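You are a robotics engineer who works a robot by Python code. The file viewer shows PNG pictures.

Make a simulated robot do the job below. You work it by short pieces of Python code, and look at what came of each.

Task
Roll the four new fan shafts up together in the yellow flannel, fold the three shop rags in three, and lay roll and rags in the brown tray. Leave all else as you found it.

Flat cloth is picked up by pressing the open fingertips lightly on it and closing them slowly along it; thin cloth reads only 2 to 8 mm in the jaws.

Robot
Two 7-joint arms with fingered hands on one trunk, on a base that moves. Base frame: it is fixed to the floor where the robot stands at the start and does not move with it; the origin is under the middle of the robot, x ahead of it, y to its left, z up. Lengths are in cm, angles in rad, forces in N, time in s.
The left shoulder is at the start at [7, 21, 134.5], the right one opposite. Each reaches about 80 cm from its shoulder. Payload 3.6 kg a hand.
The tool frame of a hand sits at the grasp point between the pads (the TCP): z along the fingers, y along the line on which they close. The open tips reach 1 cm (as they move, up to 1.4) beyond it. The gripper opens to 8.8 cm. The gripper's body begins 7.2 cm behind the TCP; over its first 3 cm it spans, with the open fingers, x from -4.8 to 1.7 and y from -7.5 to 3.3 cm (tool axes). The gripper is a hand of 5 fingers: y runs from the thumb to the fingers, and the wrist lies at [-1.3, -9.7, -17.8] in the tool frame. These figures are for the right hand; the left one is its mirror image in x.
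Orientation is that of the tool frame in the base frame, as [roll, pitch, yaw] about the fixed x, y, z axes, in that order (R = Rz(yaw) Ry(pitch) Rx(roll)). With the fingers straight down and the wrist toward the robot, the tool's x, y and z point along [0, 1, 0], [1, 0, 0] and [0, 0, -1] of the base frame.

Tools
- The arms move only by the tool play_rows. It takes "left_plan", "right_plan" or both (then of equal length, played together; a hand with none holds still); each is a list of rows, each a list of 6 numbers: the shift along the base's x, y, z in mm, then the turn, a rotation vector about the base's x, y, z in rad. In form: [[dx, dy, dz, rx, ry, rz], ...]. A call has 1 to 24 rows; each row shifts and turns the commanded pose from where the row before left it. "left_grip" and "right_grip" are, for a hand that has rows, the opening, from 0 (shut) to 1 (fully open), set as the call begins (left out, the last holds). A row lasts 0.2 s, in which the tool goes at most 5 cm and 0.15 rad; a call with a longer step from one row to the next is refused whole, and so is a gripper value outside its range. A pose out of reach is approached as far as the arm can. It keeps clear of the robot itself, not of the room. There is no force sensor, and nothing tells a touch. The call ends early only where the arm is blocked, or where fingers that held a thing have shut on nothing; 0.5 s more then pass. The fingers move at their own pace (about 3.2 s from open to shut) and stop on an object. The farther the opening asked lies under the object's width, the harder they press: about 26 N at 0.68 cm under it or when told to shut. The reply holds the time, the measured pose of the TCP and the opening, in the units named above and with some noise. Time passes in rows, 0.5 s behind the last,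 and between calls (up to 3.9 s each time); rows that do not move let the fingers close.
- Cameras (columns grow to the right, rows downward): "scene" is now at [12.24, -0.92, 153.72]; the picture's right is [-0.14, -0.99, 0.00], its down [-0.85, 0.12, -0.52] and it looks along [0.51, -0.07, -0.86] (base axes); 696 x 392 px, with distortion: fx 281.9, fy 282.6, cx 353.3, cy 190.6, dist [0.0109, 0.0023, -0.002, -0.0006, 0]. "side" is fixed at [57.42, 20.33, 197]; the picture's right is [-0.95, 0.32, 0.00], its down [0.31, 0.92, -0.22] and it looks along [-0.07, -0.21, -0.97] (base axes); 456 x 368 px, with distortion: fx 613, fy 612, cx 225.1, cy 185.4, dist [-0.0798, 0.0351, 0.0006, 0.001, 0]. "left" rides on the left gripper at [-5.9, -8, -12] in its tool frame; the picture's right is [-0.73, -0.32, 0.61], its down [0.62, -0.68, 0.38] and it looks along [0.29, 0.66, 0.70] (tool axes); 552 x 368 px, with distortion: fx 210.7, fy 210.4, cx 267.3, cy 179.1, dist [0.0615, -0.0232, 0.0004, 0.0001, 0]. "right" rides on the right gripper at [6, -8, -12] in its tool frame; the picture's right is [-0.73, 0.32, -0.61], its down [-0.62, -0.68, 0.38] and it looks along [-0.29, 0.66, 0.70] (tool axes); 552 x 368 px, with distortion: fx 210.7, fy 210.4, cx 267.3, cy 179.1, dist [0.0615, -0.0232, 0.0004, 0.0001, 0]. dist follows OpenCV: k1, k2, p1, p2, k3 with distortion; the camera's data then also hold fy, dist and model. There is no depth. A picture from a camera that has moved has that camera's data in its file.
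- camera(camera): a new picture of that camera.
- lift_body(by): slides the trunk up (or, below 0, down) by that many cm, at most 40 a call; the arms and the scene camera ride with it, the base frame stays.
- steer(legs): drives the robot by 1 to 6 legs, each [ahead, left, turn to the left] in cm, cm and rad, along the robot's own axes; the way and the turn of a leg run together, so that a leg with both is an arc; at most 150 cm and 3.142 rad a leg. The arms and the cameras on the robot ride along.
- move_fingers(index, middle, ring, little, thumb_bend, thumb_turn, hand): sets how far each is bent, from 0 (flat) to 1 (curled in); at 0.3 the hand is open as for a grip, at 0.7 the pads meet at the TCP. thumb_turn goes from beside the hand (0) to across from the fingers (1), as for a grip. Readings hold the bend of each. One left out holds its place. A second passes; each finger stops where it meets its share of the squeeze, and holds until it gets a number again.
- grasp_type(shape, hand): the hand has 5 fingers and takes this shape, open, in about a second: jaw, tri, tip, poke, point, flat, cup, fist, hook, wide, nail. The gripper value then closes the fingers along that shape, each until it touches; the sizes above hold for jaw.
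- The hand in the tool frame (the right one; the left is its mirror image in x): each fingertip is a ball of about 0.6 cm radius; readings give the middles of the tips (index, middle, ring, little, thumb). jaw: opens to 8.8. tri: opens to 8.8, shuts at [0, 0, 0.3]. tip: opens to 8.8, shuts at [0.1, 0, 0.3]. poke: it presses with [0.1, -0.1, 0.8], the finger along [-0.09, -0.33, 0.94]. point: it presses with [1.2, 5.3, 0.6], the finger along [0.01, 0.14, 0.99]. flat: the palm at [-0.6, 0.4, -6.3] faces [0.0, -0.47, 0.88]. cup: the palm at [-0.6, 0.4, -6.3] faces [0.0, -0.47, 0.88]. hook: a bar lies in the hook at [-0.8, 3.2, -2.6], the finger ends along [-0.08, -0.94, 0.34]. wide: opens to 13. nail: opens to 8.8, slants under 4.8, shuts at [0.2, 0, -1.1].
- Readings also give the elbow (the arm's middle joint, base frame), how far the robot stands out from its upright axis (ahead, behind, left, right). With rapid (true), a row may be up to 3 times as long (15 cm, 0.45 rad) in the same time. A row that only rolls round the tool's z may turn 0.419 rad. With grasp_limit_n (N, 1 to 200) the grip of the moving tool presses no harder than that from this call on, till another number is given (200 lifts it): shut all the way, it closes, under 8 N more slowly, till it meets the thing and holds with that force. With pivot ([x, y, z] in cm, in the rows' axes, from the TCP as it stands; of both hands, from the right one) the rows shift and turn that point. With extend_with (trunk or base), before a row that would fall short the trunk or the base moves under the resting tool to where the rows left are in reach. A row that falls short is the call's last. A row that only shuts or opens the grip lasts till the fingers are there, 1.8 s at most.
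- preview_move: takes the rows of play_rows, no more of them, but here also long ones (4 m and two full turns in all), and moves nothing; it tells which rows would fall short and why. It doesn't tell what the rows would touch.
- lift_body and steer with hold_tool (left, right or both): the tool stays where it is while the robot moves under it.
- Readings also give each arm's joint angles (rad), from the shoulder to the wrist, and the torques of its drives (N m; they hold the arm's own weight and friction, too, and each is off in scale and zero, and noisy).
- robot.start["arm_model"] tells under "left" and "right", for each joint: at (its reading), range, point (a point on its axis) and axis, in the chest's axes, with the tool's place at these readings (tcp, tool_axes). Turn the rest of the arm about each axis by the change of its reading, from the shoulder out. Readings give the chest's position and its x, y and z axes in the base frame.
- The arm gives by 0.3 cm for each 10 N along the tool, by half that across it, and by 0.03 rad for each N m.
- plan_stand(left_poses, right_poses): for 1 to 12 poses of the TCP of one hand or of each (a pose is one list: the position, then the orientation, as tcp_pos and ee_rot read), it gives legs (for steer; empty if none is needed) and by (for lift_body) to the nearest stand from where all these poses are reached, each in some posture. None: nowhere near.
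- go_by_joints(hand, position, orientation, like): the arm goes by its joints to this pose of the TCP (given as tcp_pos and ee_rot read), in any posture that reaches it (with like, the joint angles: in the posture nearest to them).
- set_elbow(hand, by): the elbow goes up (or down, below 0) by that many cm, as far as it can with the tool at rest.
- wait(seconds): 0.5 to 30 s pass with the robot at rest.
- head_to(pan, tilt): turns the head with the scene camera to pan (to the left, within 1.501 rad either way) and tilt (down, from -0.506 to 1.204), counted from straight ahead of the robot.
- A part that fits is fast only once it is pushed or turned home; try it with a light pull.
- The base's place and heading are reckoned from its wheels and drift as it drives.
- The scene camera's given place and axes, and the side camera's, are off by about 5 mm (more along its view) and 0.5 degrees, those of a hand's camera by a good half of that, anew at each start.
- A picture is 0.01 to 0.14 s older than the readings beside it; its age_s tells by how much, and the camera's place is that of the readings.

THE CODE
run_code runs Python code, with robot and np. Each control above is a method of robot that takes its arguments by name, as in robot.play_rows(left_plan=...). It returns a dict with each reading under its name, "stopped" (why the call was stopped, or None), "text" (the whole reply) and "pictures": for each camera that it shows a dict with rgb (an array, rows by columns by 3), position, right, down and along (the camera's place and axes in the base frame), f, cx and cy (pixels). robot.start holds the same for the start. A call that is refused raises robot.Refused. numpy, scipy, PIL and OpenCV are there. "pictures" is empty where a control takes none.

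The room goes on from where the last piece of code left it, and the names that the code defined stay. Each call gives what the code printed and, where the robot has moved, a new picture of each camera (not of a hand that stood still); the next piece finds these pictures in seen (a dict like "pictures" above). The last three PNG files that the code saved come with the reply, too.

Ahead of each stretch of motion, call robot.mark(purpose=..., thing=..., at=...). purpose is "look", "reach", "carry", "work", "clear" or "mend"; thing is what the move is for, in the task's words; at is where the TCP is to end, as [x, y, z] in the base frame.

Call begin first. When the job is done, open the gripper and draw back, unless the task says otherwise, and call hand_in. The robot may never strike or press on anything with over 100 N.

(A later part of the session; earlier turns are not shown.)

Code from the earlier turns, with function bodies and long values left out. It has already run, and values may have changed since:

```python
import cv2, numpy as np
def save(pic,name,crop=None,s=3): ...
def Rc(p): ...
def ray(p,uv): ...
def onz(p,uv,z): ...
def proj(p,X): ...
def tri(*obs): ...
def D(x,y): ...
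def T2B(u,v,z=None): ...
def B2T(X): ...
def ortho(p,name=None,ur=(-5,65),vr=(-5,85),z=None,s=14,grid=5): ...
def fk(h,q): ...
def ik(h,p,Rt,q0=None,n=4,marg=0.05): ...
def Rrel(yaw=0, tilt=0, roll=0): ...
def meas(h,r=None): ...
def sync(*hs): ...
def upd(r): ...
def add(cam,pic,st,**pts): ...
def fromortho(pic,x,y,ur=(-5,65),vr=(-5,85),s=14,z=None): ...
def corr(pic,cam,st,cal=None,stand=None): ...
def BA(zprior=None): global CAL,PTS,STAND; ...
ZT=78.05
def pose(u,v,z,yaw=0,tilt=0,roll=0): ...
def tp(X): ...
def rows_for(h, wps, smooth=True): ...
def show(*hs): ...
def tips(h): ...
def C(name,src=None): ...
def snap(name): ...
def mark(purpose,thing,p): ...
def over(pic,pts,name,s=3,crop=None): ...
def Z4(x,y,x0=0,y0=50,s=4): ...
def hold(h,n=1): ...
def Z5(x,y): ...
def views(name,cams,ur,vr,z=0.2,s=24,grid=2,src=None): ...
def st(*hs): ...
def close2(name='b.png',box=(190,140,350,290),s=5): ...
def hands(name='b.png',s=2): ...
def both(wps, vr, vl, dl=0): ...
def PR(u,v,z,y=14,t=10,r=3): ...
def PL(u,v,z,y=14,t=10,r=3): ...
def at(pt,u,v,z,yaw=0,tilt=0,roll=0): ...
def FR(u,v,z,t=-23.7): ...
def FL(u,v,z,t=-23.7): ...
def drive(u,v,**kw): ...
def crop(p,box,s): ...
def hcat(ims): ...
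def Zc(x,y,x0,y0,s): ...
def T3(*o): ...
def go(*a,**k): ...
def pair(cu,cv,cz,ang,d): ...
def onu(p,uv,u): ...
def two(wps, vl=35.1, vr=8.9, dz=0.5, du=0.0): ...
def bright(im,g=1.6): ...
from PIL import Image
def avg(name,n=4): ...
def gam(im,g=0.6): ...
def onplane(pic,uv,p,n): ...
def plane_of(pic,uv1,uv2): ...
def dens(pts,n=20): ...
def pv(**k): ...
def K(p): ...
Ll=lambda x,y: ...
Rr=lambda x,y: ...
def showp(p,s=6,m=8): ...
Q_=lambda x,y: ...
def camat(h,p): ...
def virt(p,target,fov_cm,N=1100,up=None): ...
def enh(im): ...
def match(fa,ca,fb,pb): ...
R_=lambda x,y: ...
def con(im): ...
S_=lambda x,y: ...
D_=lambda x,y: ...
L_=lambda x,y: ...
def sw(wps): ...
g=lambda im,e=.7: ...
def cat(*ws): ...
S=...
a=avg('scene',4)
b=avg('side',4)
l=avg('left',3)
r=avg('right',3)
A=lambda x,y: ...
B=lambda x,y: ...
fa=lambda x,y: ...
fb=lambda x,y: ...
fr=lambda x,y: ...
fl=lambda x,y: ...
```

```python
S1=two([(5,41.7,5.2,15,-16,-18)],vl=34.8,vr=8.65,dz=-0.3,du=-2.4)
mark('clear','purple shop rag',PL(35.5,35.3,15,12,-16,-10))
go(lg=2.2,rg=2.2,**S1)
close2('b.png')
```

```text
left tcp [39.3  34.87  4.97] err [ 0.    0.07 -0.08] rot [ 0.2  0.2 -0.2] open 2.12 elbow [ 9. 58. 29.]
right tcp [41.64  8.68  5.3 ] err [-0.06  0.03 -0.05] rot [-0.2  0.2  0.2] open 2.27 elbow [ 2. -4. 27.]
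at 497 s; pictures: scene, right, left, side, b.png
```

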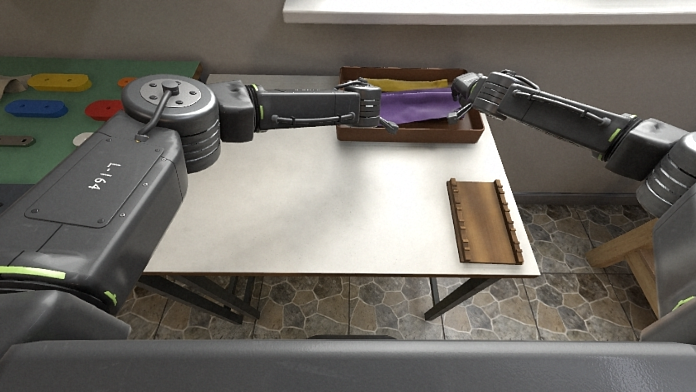

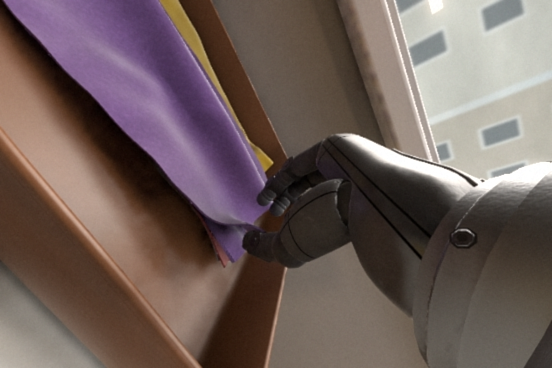

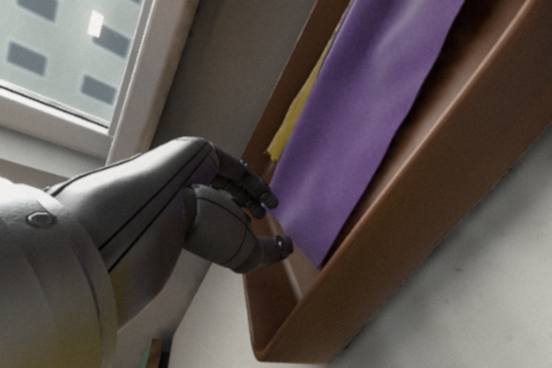

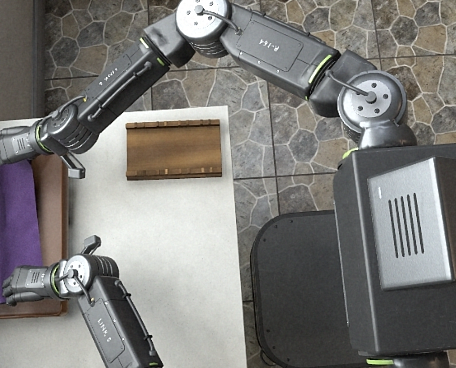

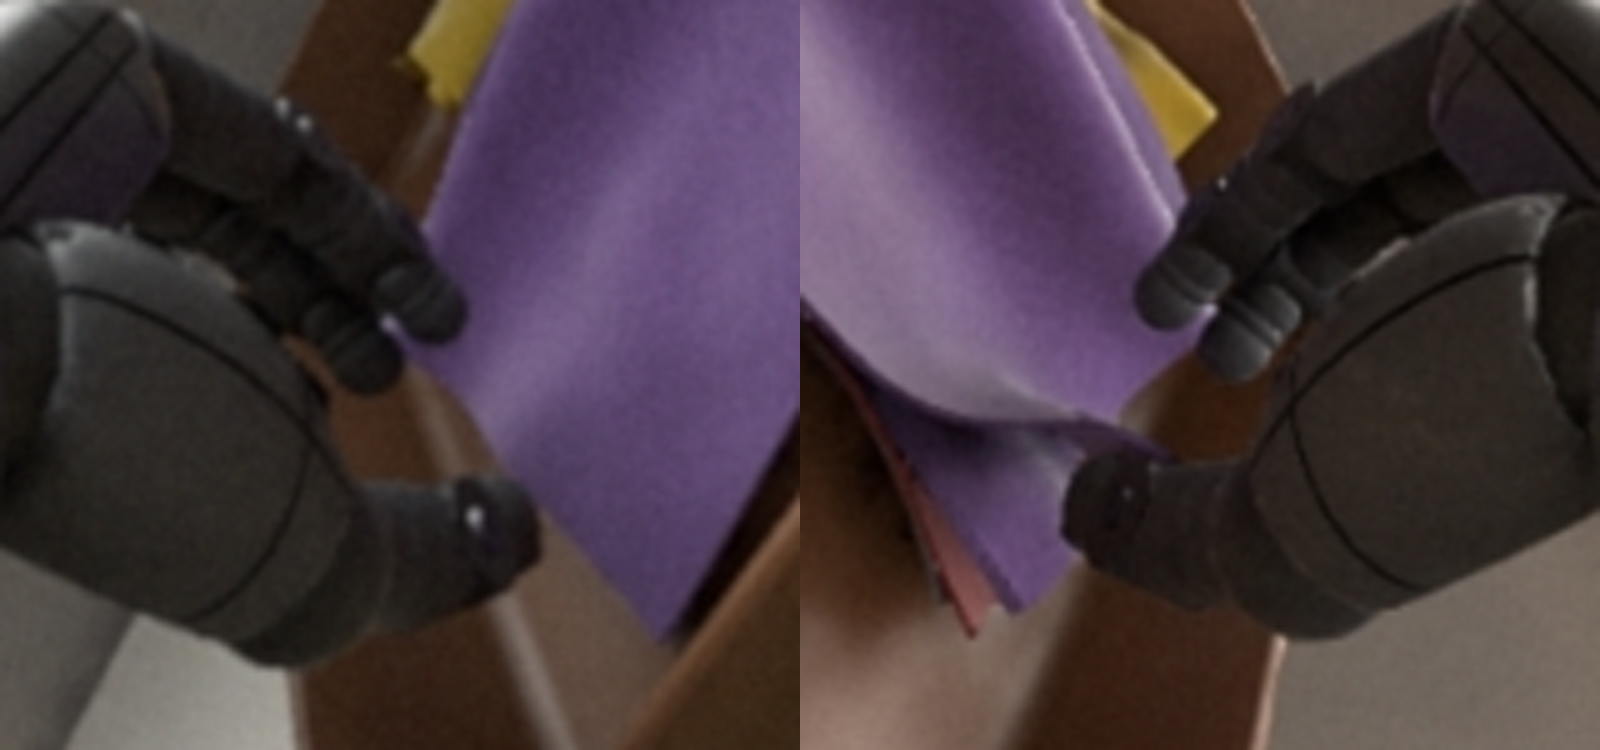

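```python
S=cat(two([(3,40.5,7.2,15,-16,-18)],vl=35.0,vr=8.45,dz=0,du=-2.2),
      two([(5,37.5,15,12,-16,-10)],vl=35.6,vr=8.2,dz=0,du=-2.0))
print(pv(**S))
go(**S)
```

```text
['every row is in reach']
left tcp [35.49 35.68 14.9 ] err [-0.01  0.08 -0.1 ] rot [ 0.2 -0.2  0.1] open 2.12 elbow [ 9. 63. 34.]
right tcp [37.41  8.23 14.98] err [-0.09  0.03 -0.02] rot [-0.  -0.  -0.2] open 2.27 elbow [-2. -9. 32.]
at 500 s; pictures: scene, right, left, side
```

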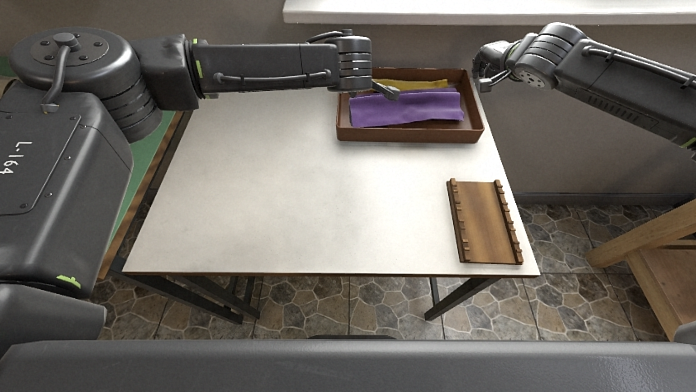

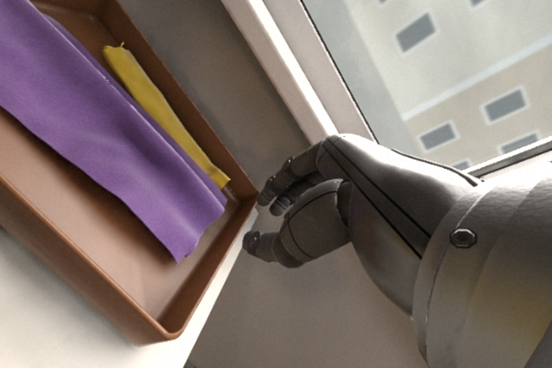

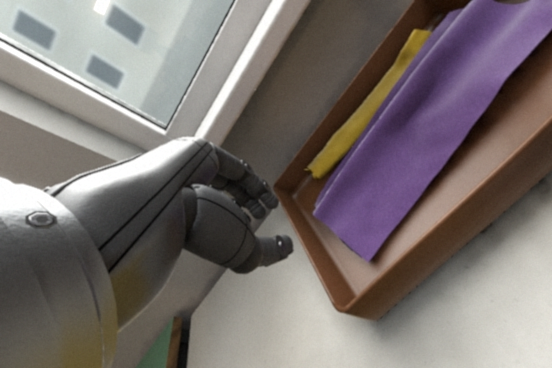

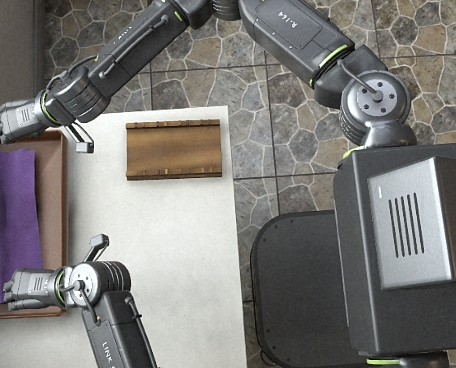

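```python
a=avg('scene',5);b=avg('side',4);l=avg('left',5);r=avg('right',5)
Image.fromarray(cv2.resize(g(a['rgb'][50:150,325:495]),None,fx=8,fy=8,interpolation=cv2.INTER_CUBIC)).save('a.png')
Image.fromarray(cv2.resize(g(l['rgb'][0:290,270:552]),None,fx=4,fy=4,interpolation=cv2.INTER_CUBIC)).save('b.png')
Image.fromarray(cv2.resize(g(r['rgb'][0:290,0:282]),None,fx=4,fy=4,interpolation=cv2.INTER_CUBIC)).save('c.png')
```

```text
at 500 s; pictures: a.png, b.png, c.png
```

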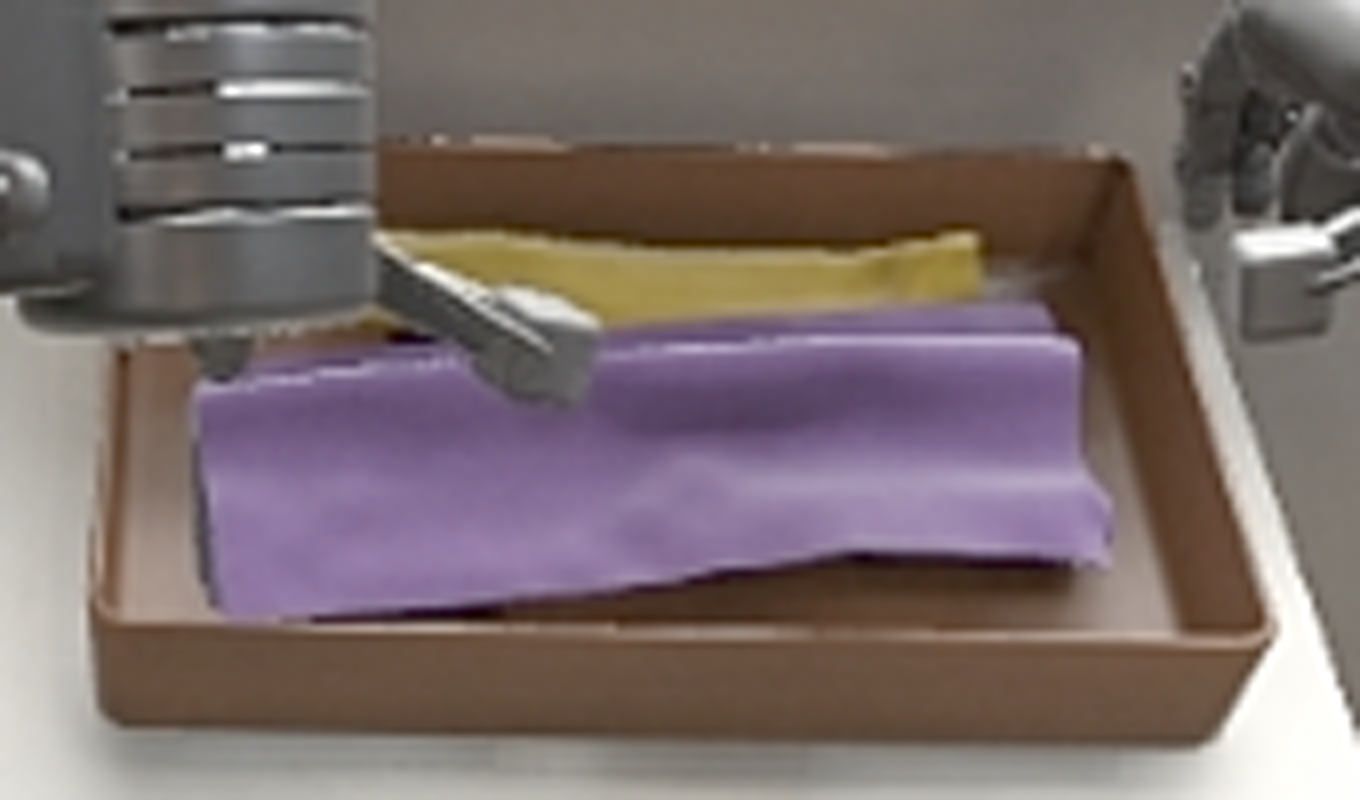

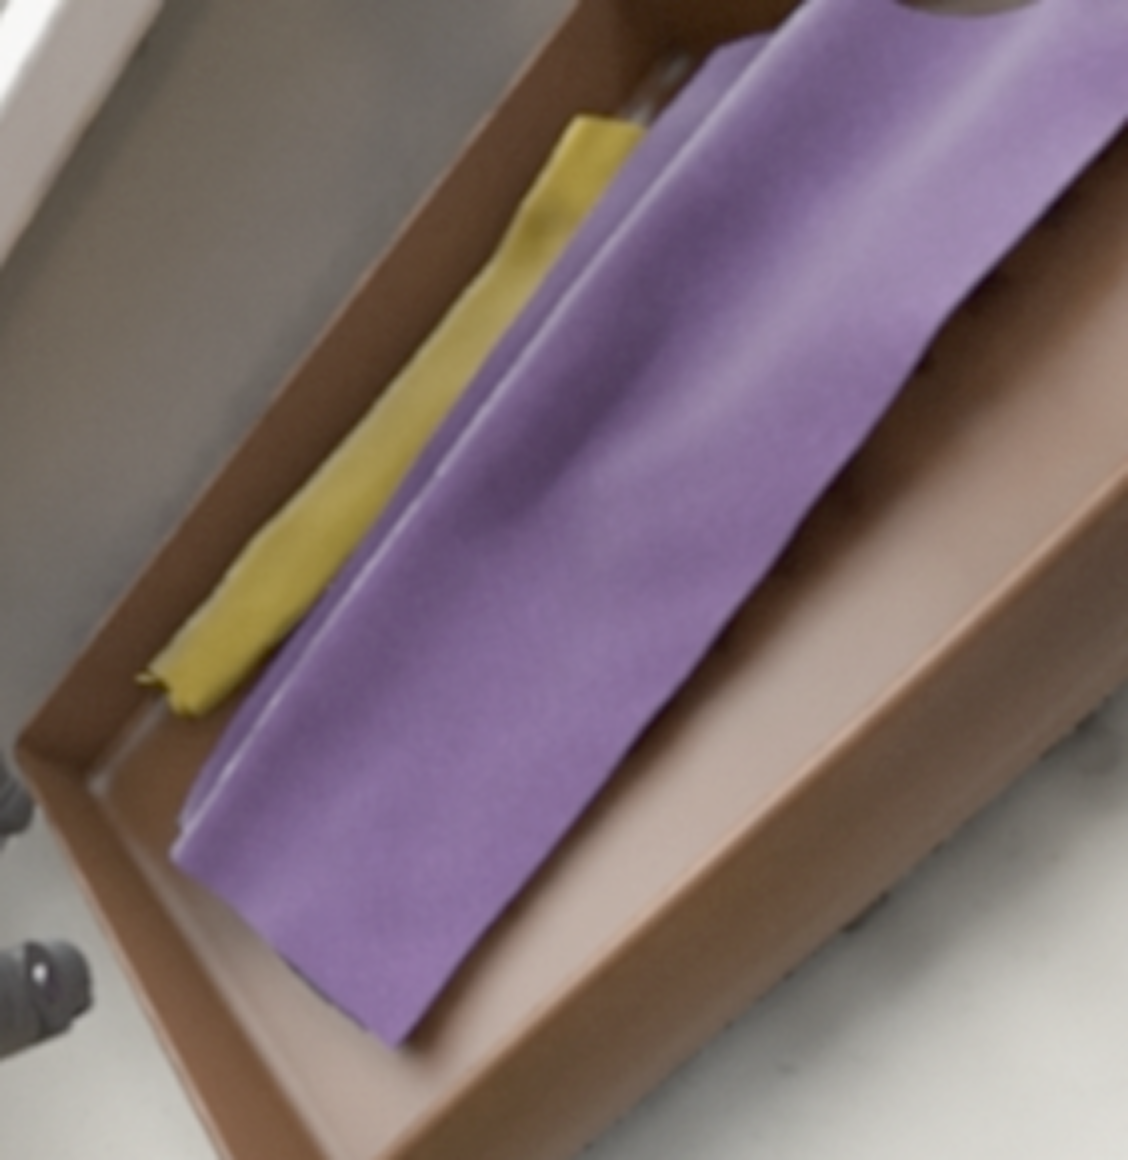

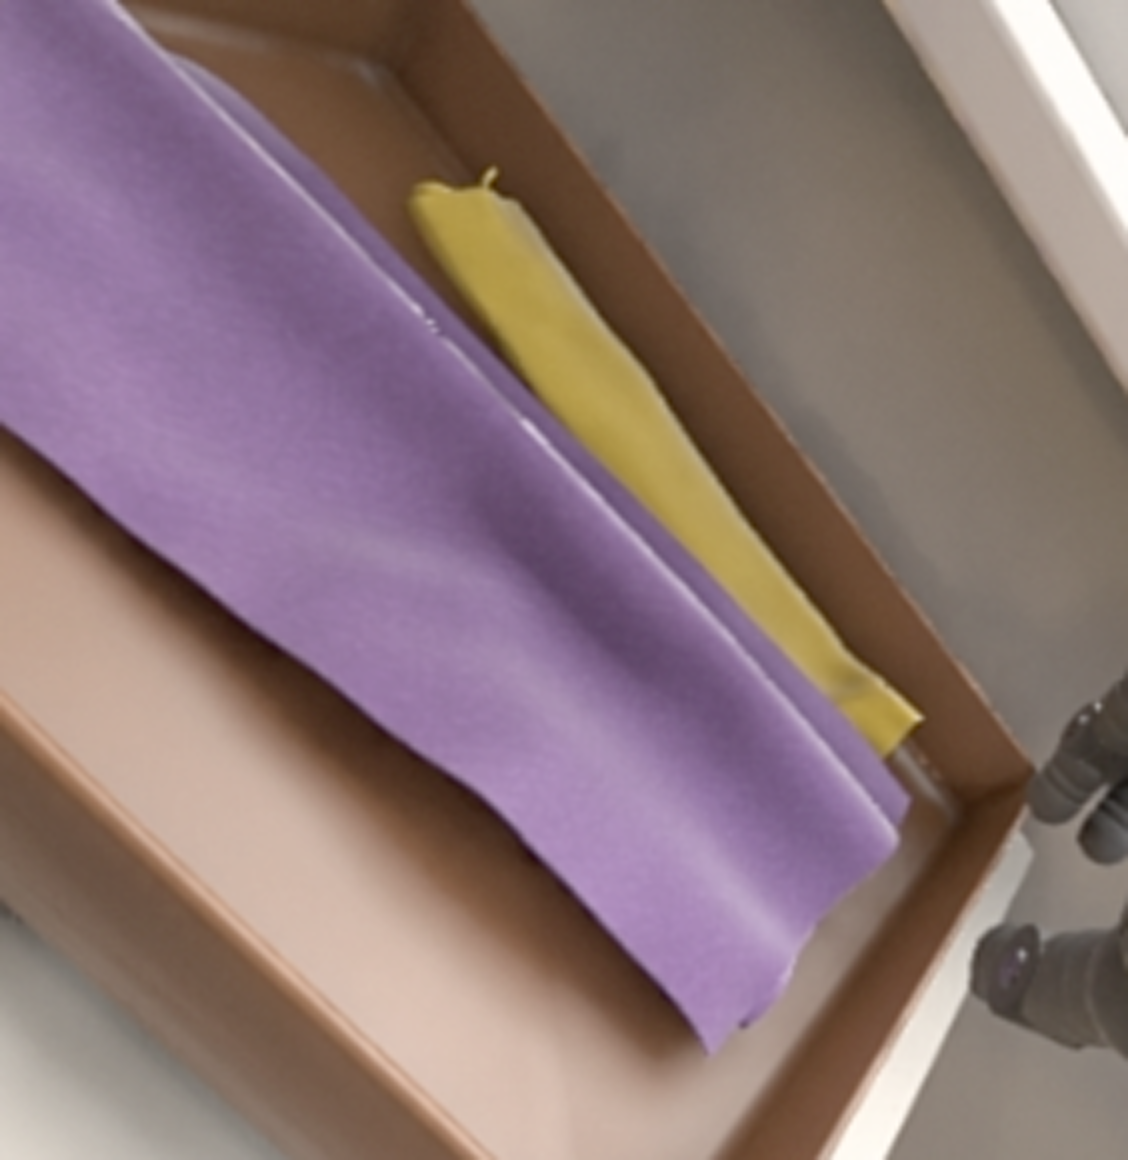

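```python
A=lambda x,y:Zc(x,y,325,50,8);L_=lambda x,y:Zc(x,y,270,0,4);R_=lambda x,y:Zc(x,y,0,0,4)
print('near right');T3((a,A(1110,570)),(r,R_(710,1053)))
print('fold2 right');T3((a,A(1079,343)),(r,R_(898,843)))
print('hem right');T3((a,A(1040,305)),(r,R_(909,802)),(l,L_(716,47)))
print('near left');T3((a,A(222,620)),(l,L_(397,1047)))
print('fold2 left');T3((a,A(196,392)),(l,L_(172,856)))
print('roll ends');T3((l,L_(576,115)),(r,R_(922,718)));T3((l,L_(138,678)),(r,R_(495,169)))
S=dict(left=[(5,PL(28,40,22,12,-16,-4)),(8,PL(10,50,27,12,-14,0))],right=[(5,PR(29.5,7.5,22,12,-16,-4)),(8,PR(12,8,27,12,-14,0))])
print(pv(**S))
```

```text
near right
[39.09  7.1   1.73] [0.07, 0.07]
fold2 right
[46.79  7.41  4.47] [0.05, 0.05]
hem right
[49.91  7.76  3.59] [0.1, 0.11, 0.17]
near left
[37.05 35.89  1.41] [0.05, 0.05]
fold2 left
[45.39 36.82  3.65] [0.09, 0.09]
roll ends
[53.09  9.61  4.13] [0.07, 0.07]
[55.13 33.43  2.95] [0.03, 0.03]
['left hand would fall short: row 11, 12, 13 (row 11: joint 4 at its end (1 is at the shoulder); short by 2.2 cm and 0.0 rad; the last pose is in reach with the trunk moved by -10.0 cm; with extend_with the robot looks for a place from which the rows are in reach)', 'right hand would fall short: row 13 (row 13: joint 4 at its end (1 is at the shoulder); short by 0.7 cm and 0.0 rad; the last pose is in reach with the trunk moved by -5.0 cm; with extend_with the robot looks for a place from which the rows are in reach)']
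at 500 s; pictures: scene, side
```

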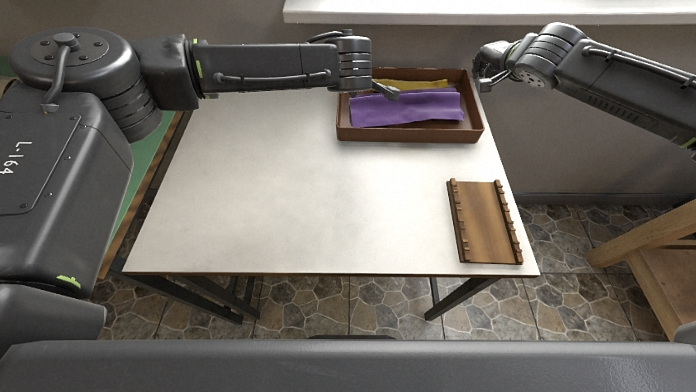

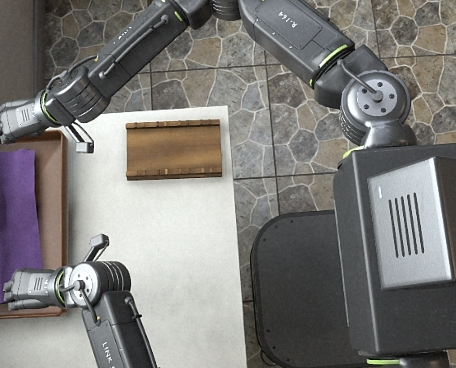

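```python
S=dict(left=[(5,PL(29,41,21,12,-16,-4)),(7,PL(19,52,26,12,-16,0))],right=[(5,PR(30.5,8.5,21,12,-16,-4)),(7,PR(19,9,26,12,-16,0))])
p=pv(**S);print(p)
assert 'every row' in p[0]
mark('clear','purple shop rag',S['left'][-1][1])
go(lg=8.8,rg=8.8,**S)
```

```text
['every row is in reach']
left tcp [18.93 52.13 25.9 ] err [-0.07  0.13 -0.1 ] rot [-0. -0.  0.] open 8.14 elbow [-6. 83. 38.]
right tcp [18.92  9.03 25.97] err [-0.08  0.03 -0.03] rot [-0.1 -0.1 -0.2] open 8.6 elbow [-15. -15.  35.]
at 503 s; pictures: scene, right, left, side
```

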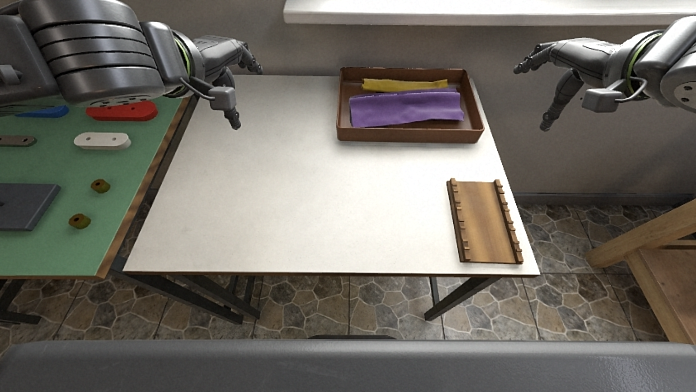

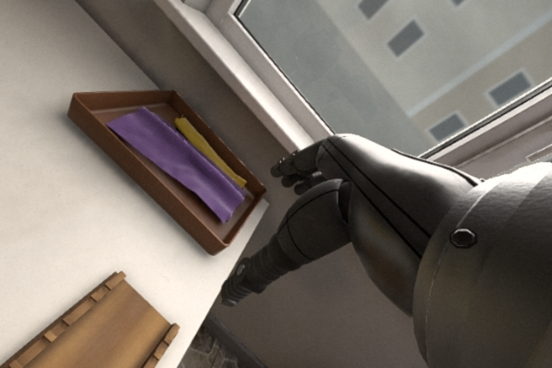

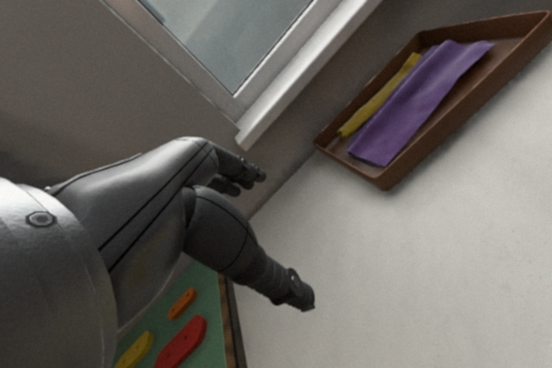

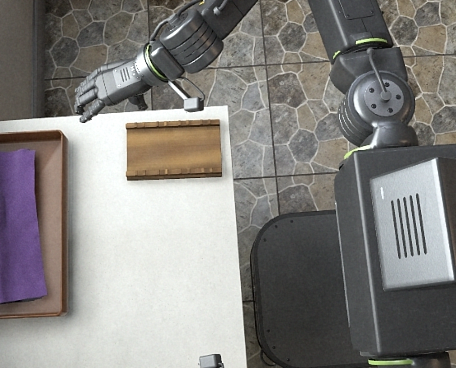

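```python
a=avg('scene',4);b=avg('side',4)
s0=robot.start['pictures']
Image.fromarray(cv2.resize(np.hstack([s0['side']['rgb'],b['rgb']]),None,fx=1.8,fy=1.8,interpolation=cv2.INTER_CUBIC)).save('a.png')
Image.fromarray(cv2.resize(np.vstack([s0['scene']['rgb'],a['rgb']]),None,fx=1.7,fy=1.7,interpolation=cv2.INTER_CUBIC)).save('b.png')
Image.fromarray(cv2.resize(g(a['rgb'][50:150,325:495]),None,fx=8,fy=8,interpolation=cv2.INTER_CUBIC)).save('c.png')
```

```text
at 506 s; pictures: a.png, b.png, c.png
```

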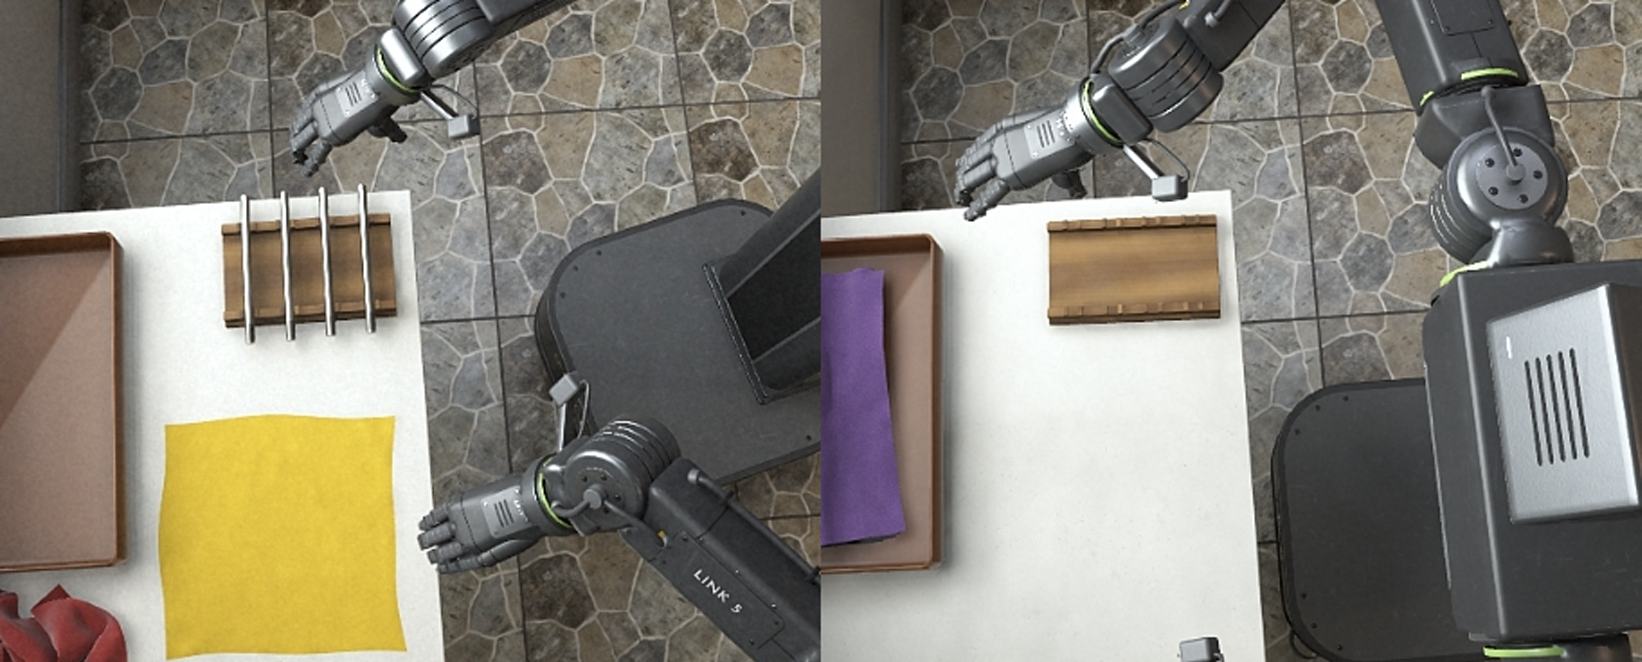

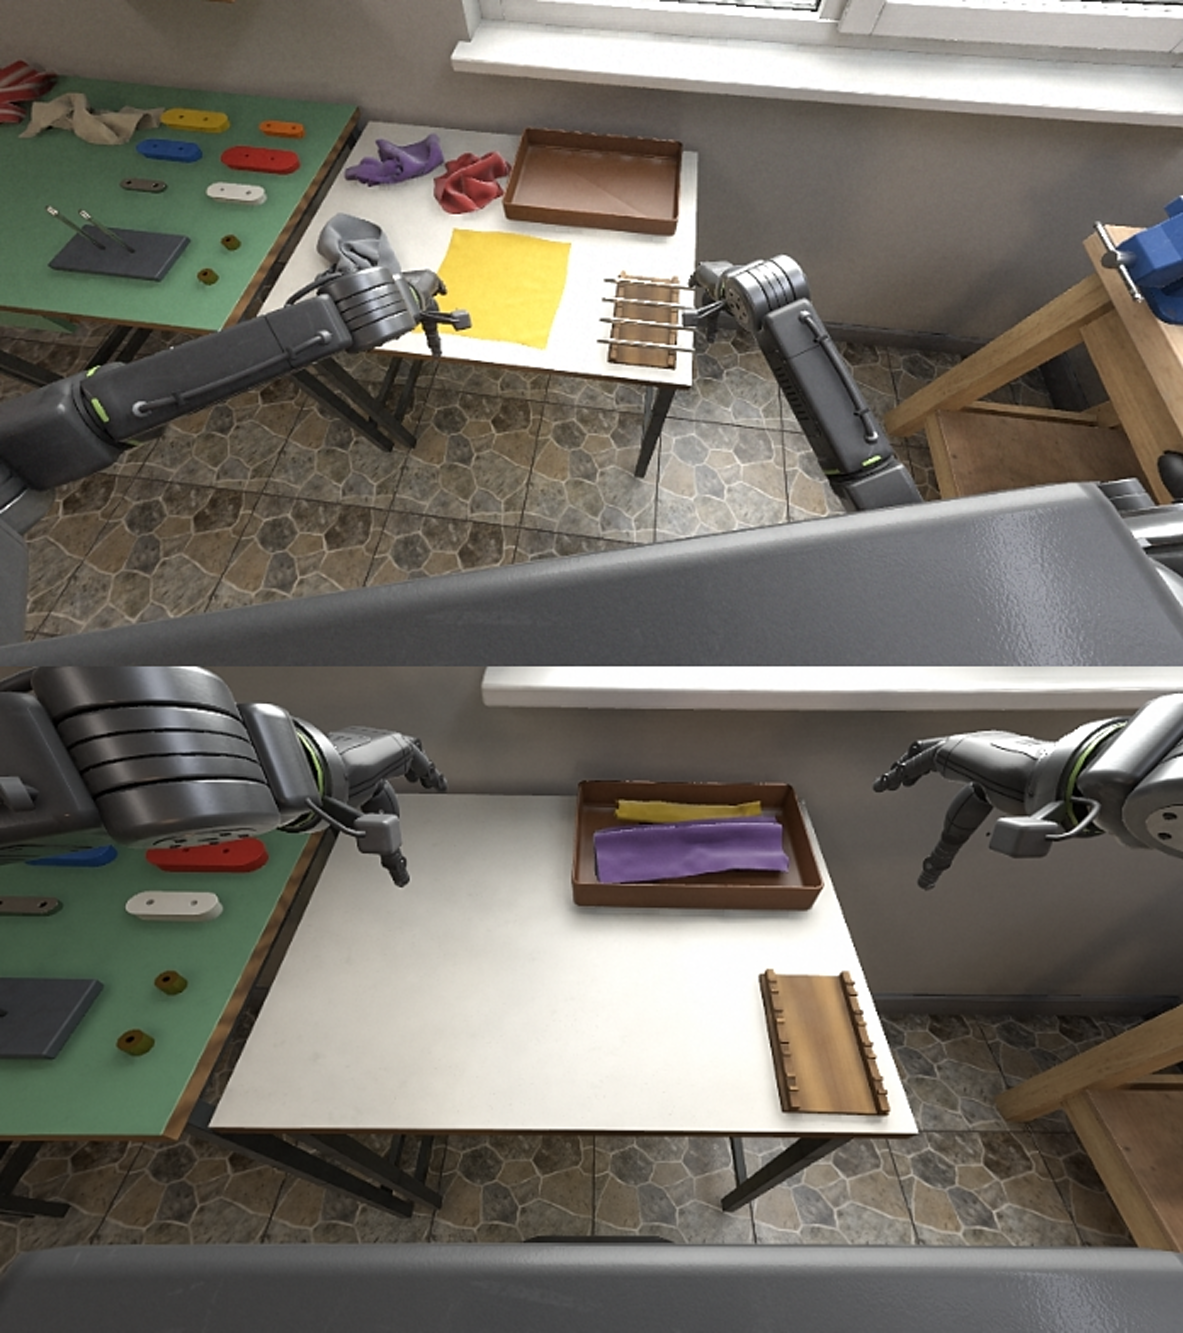

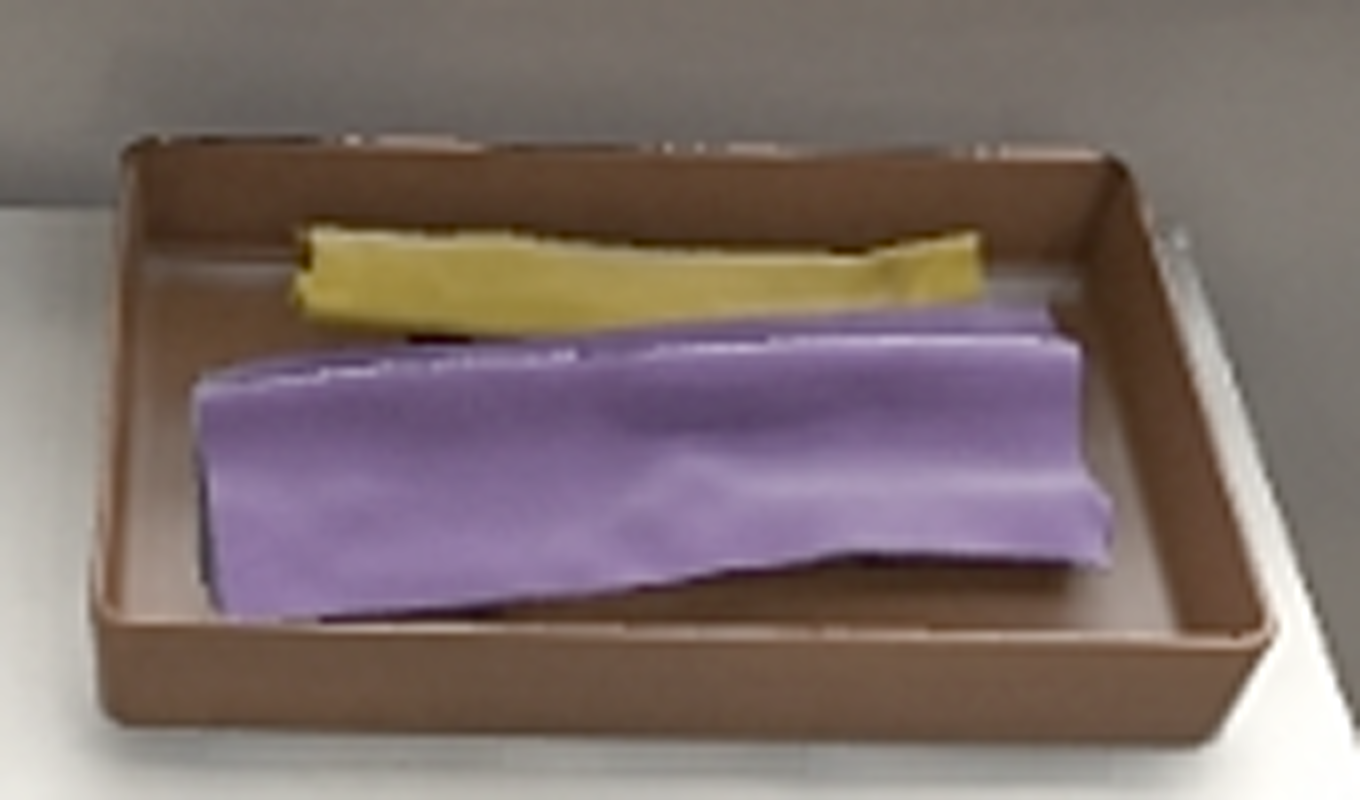

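Request:
hand_in()

```text
Handed in.
```

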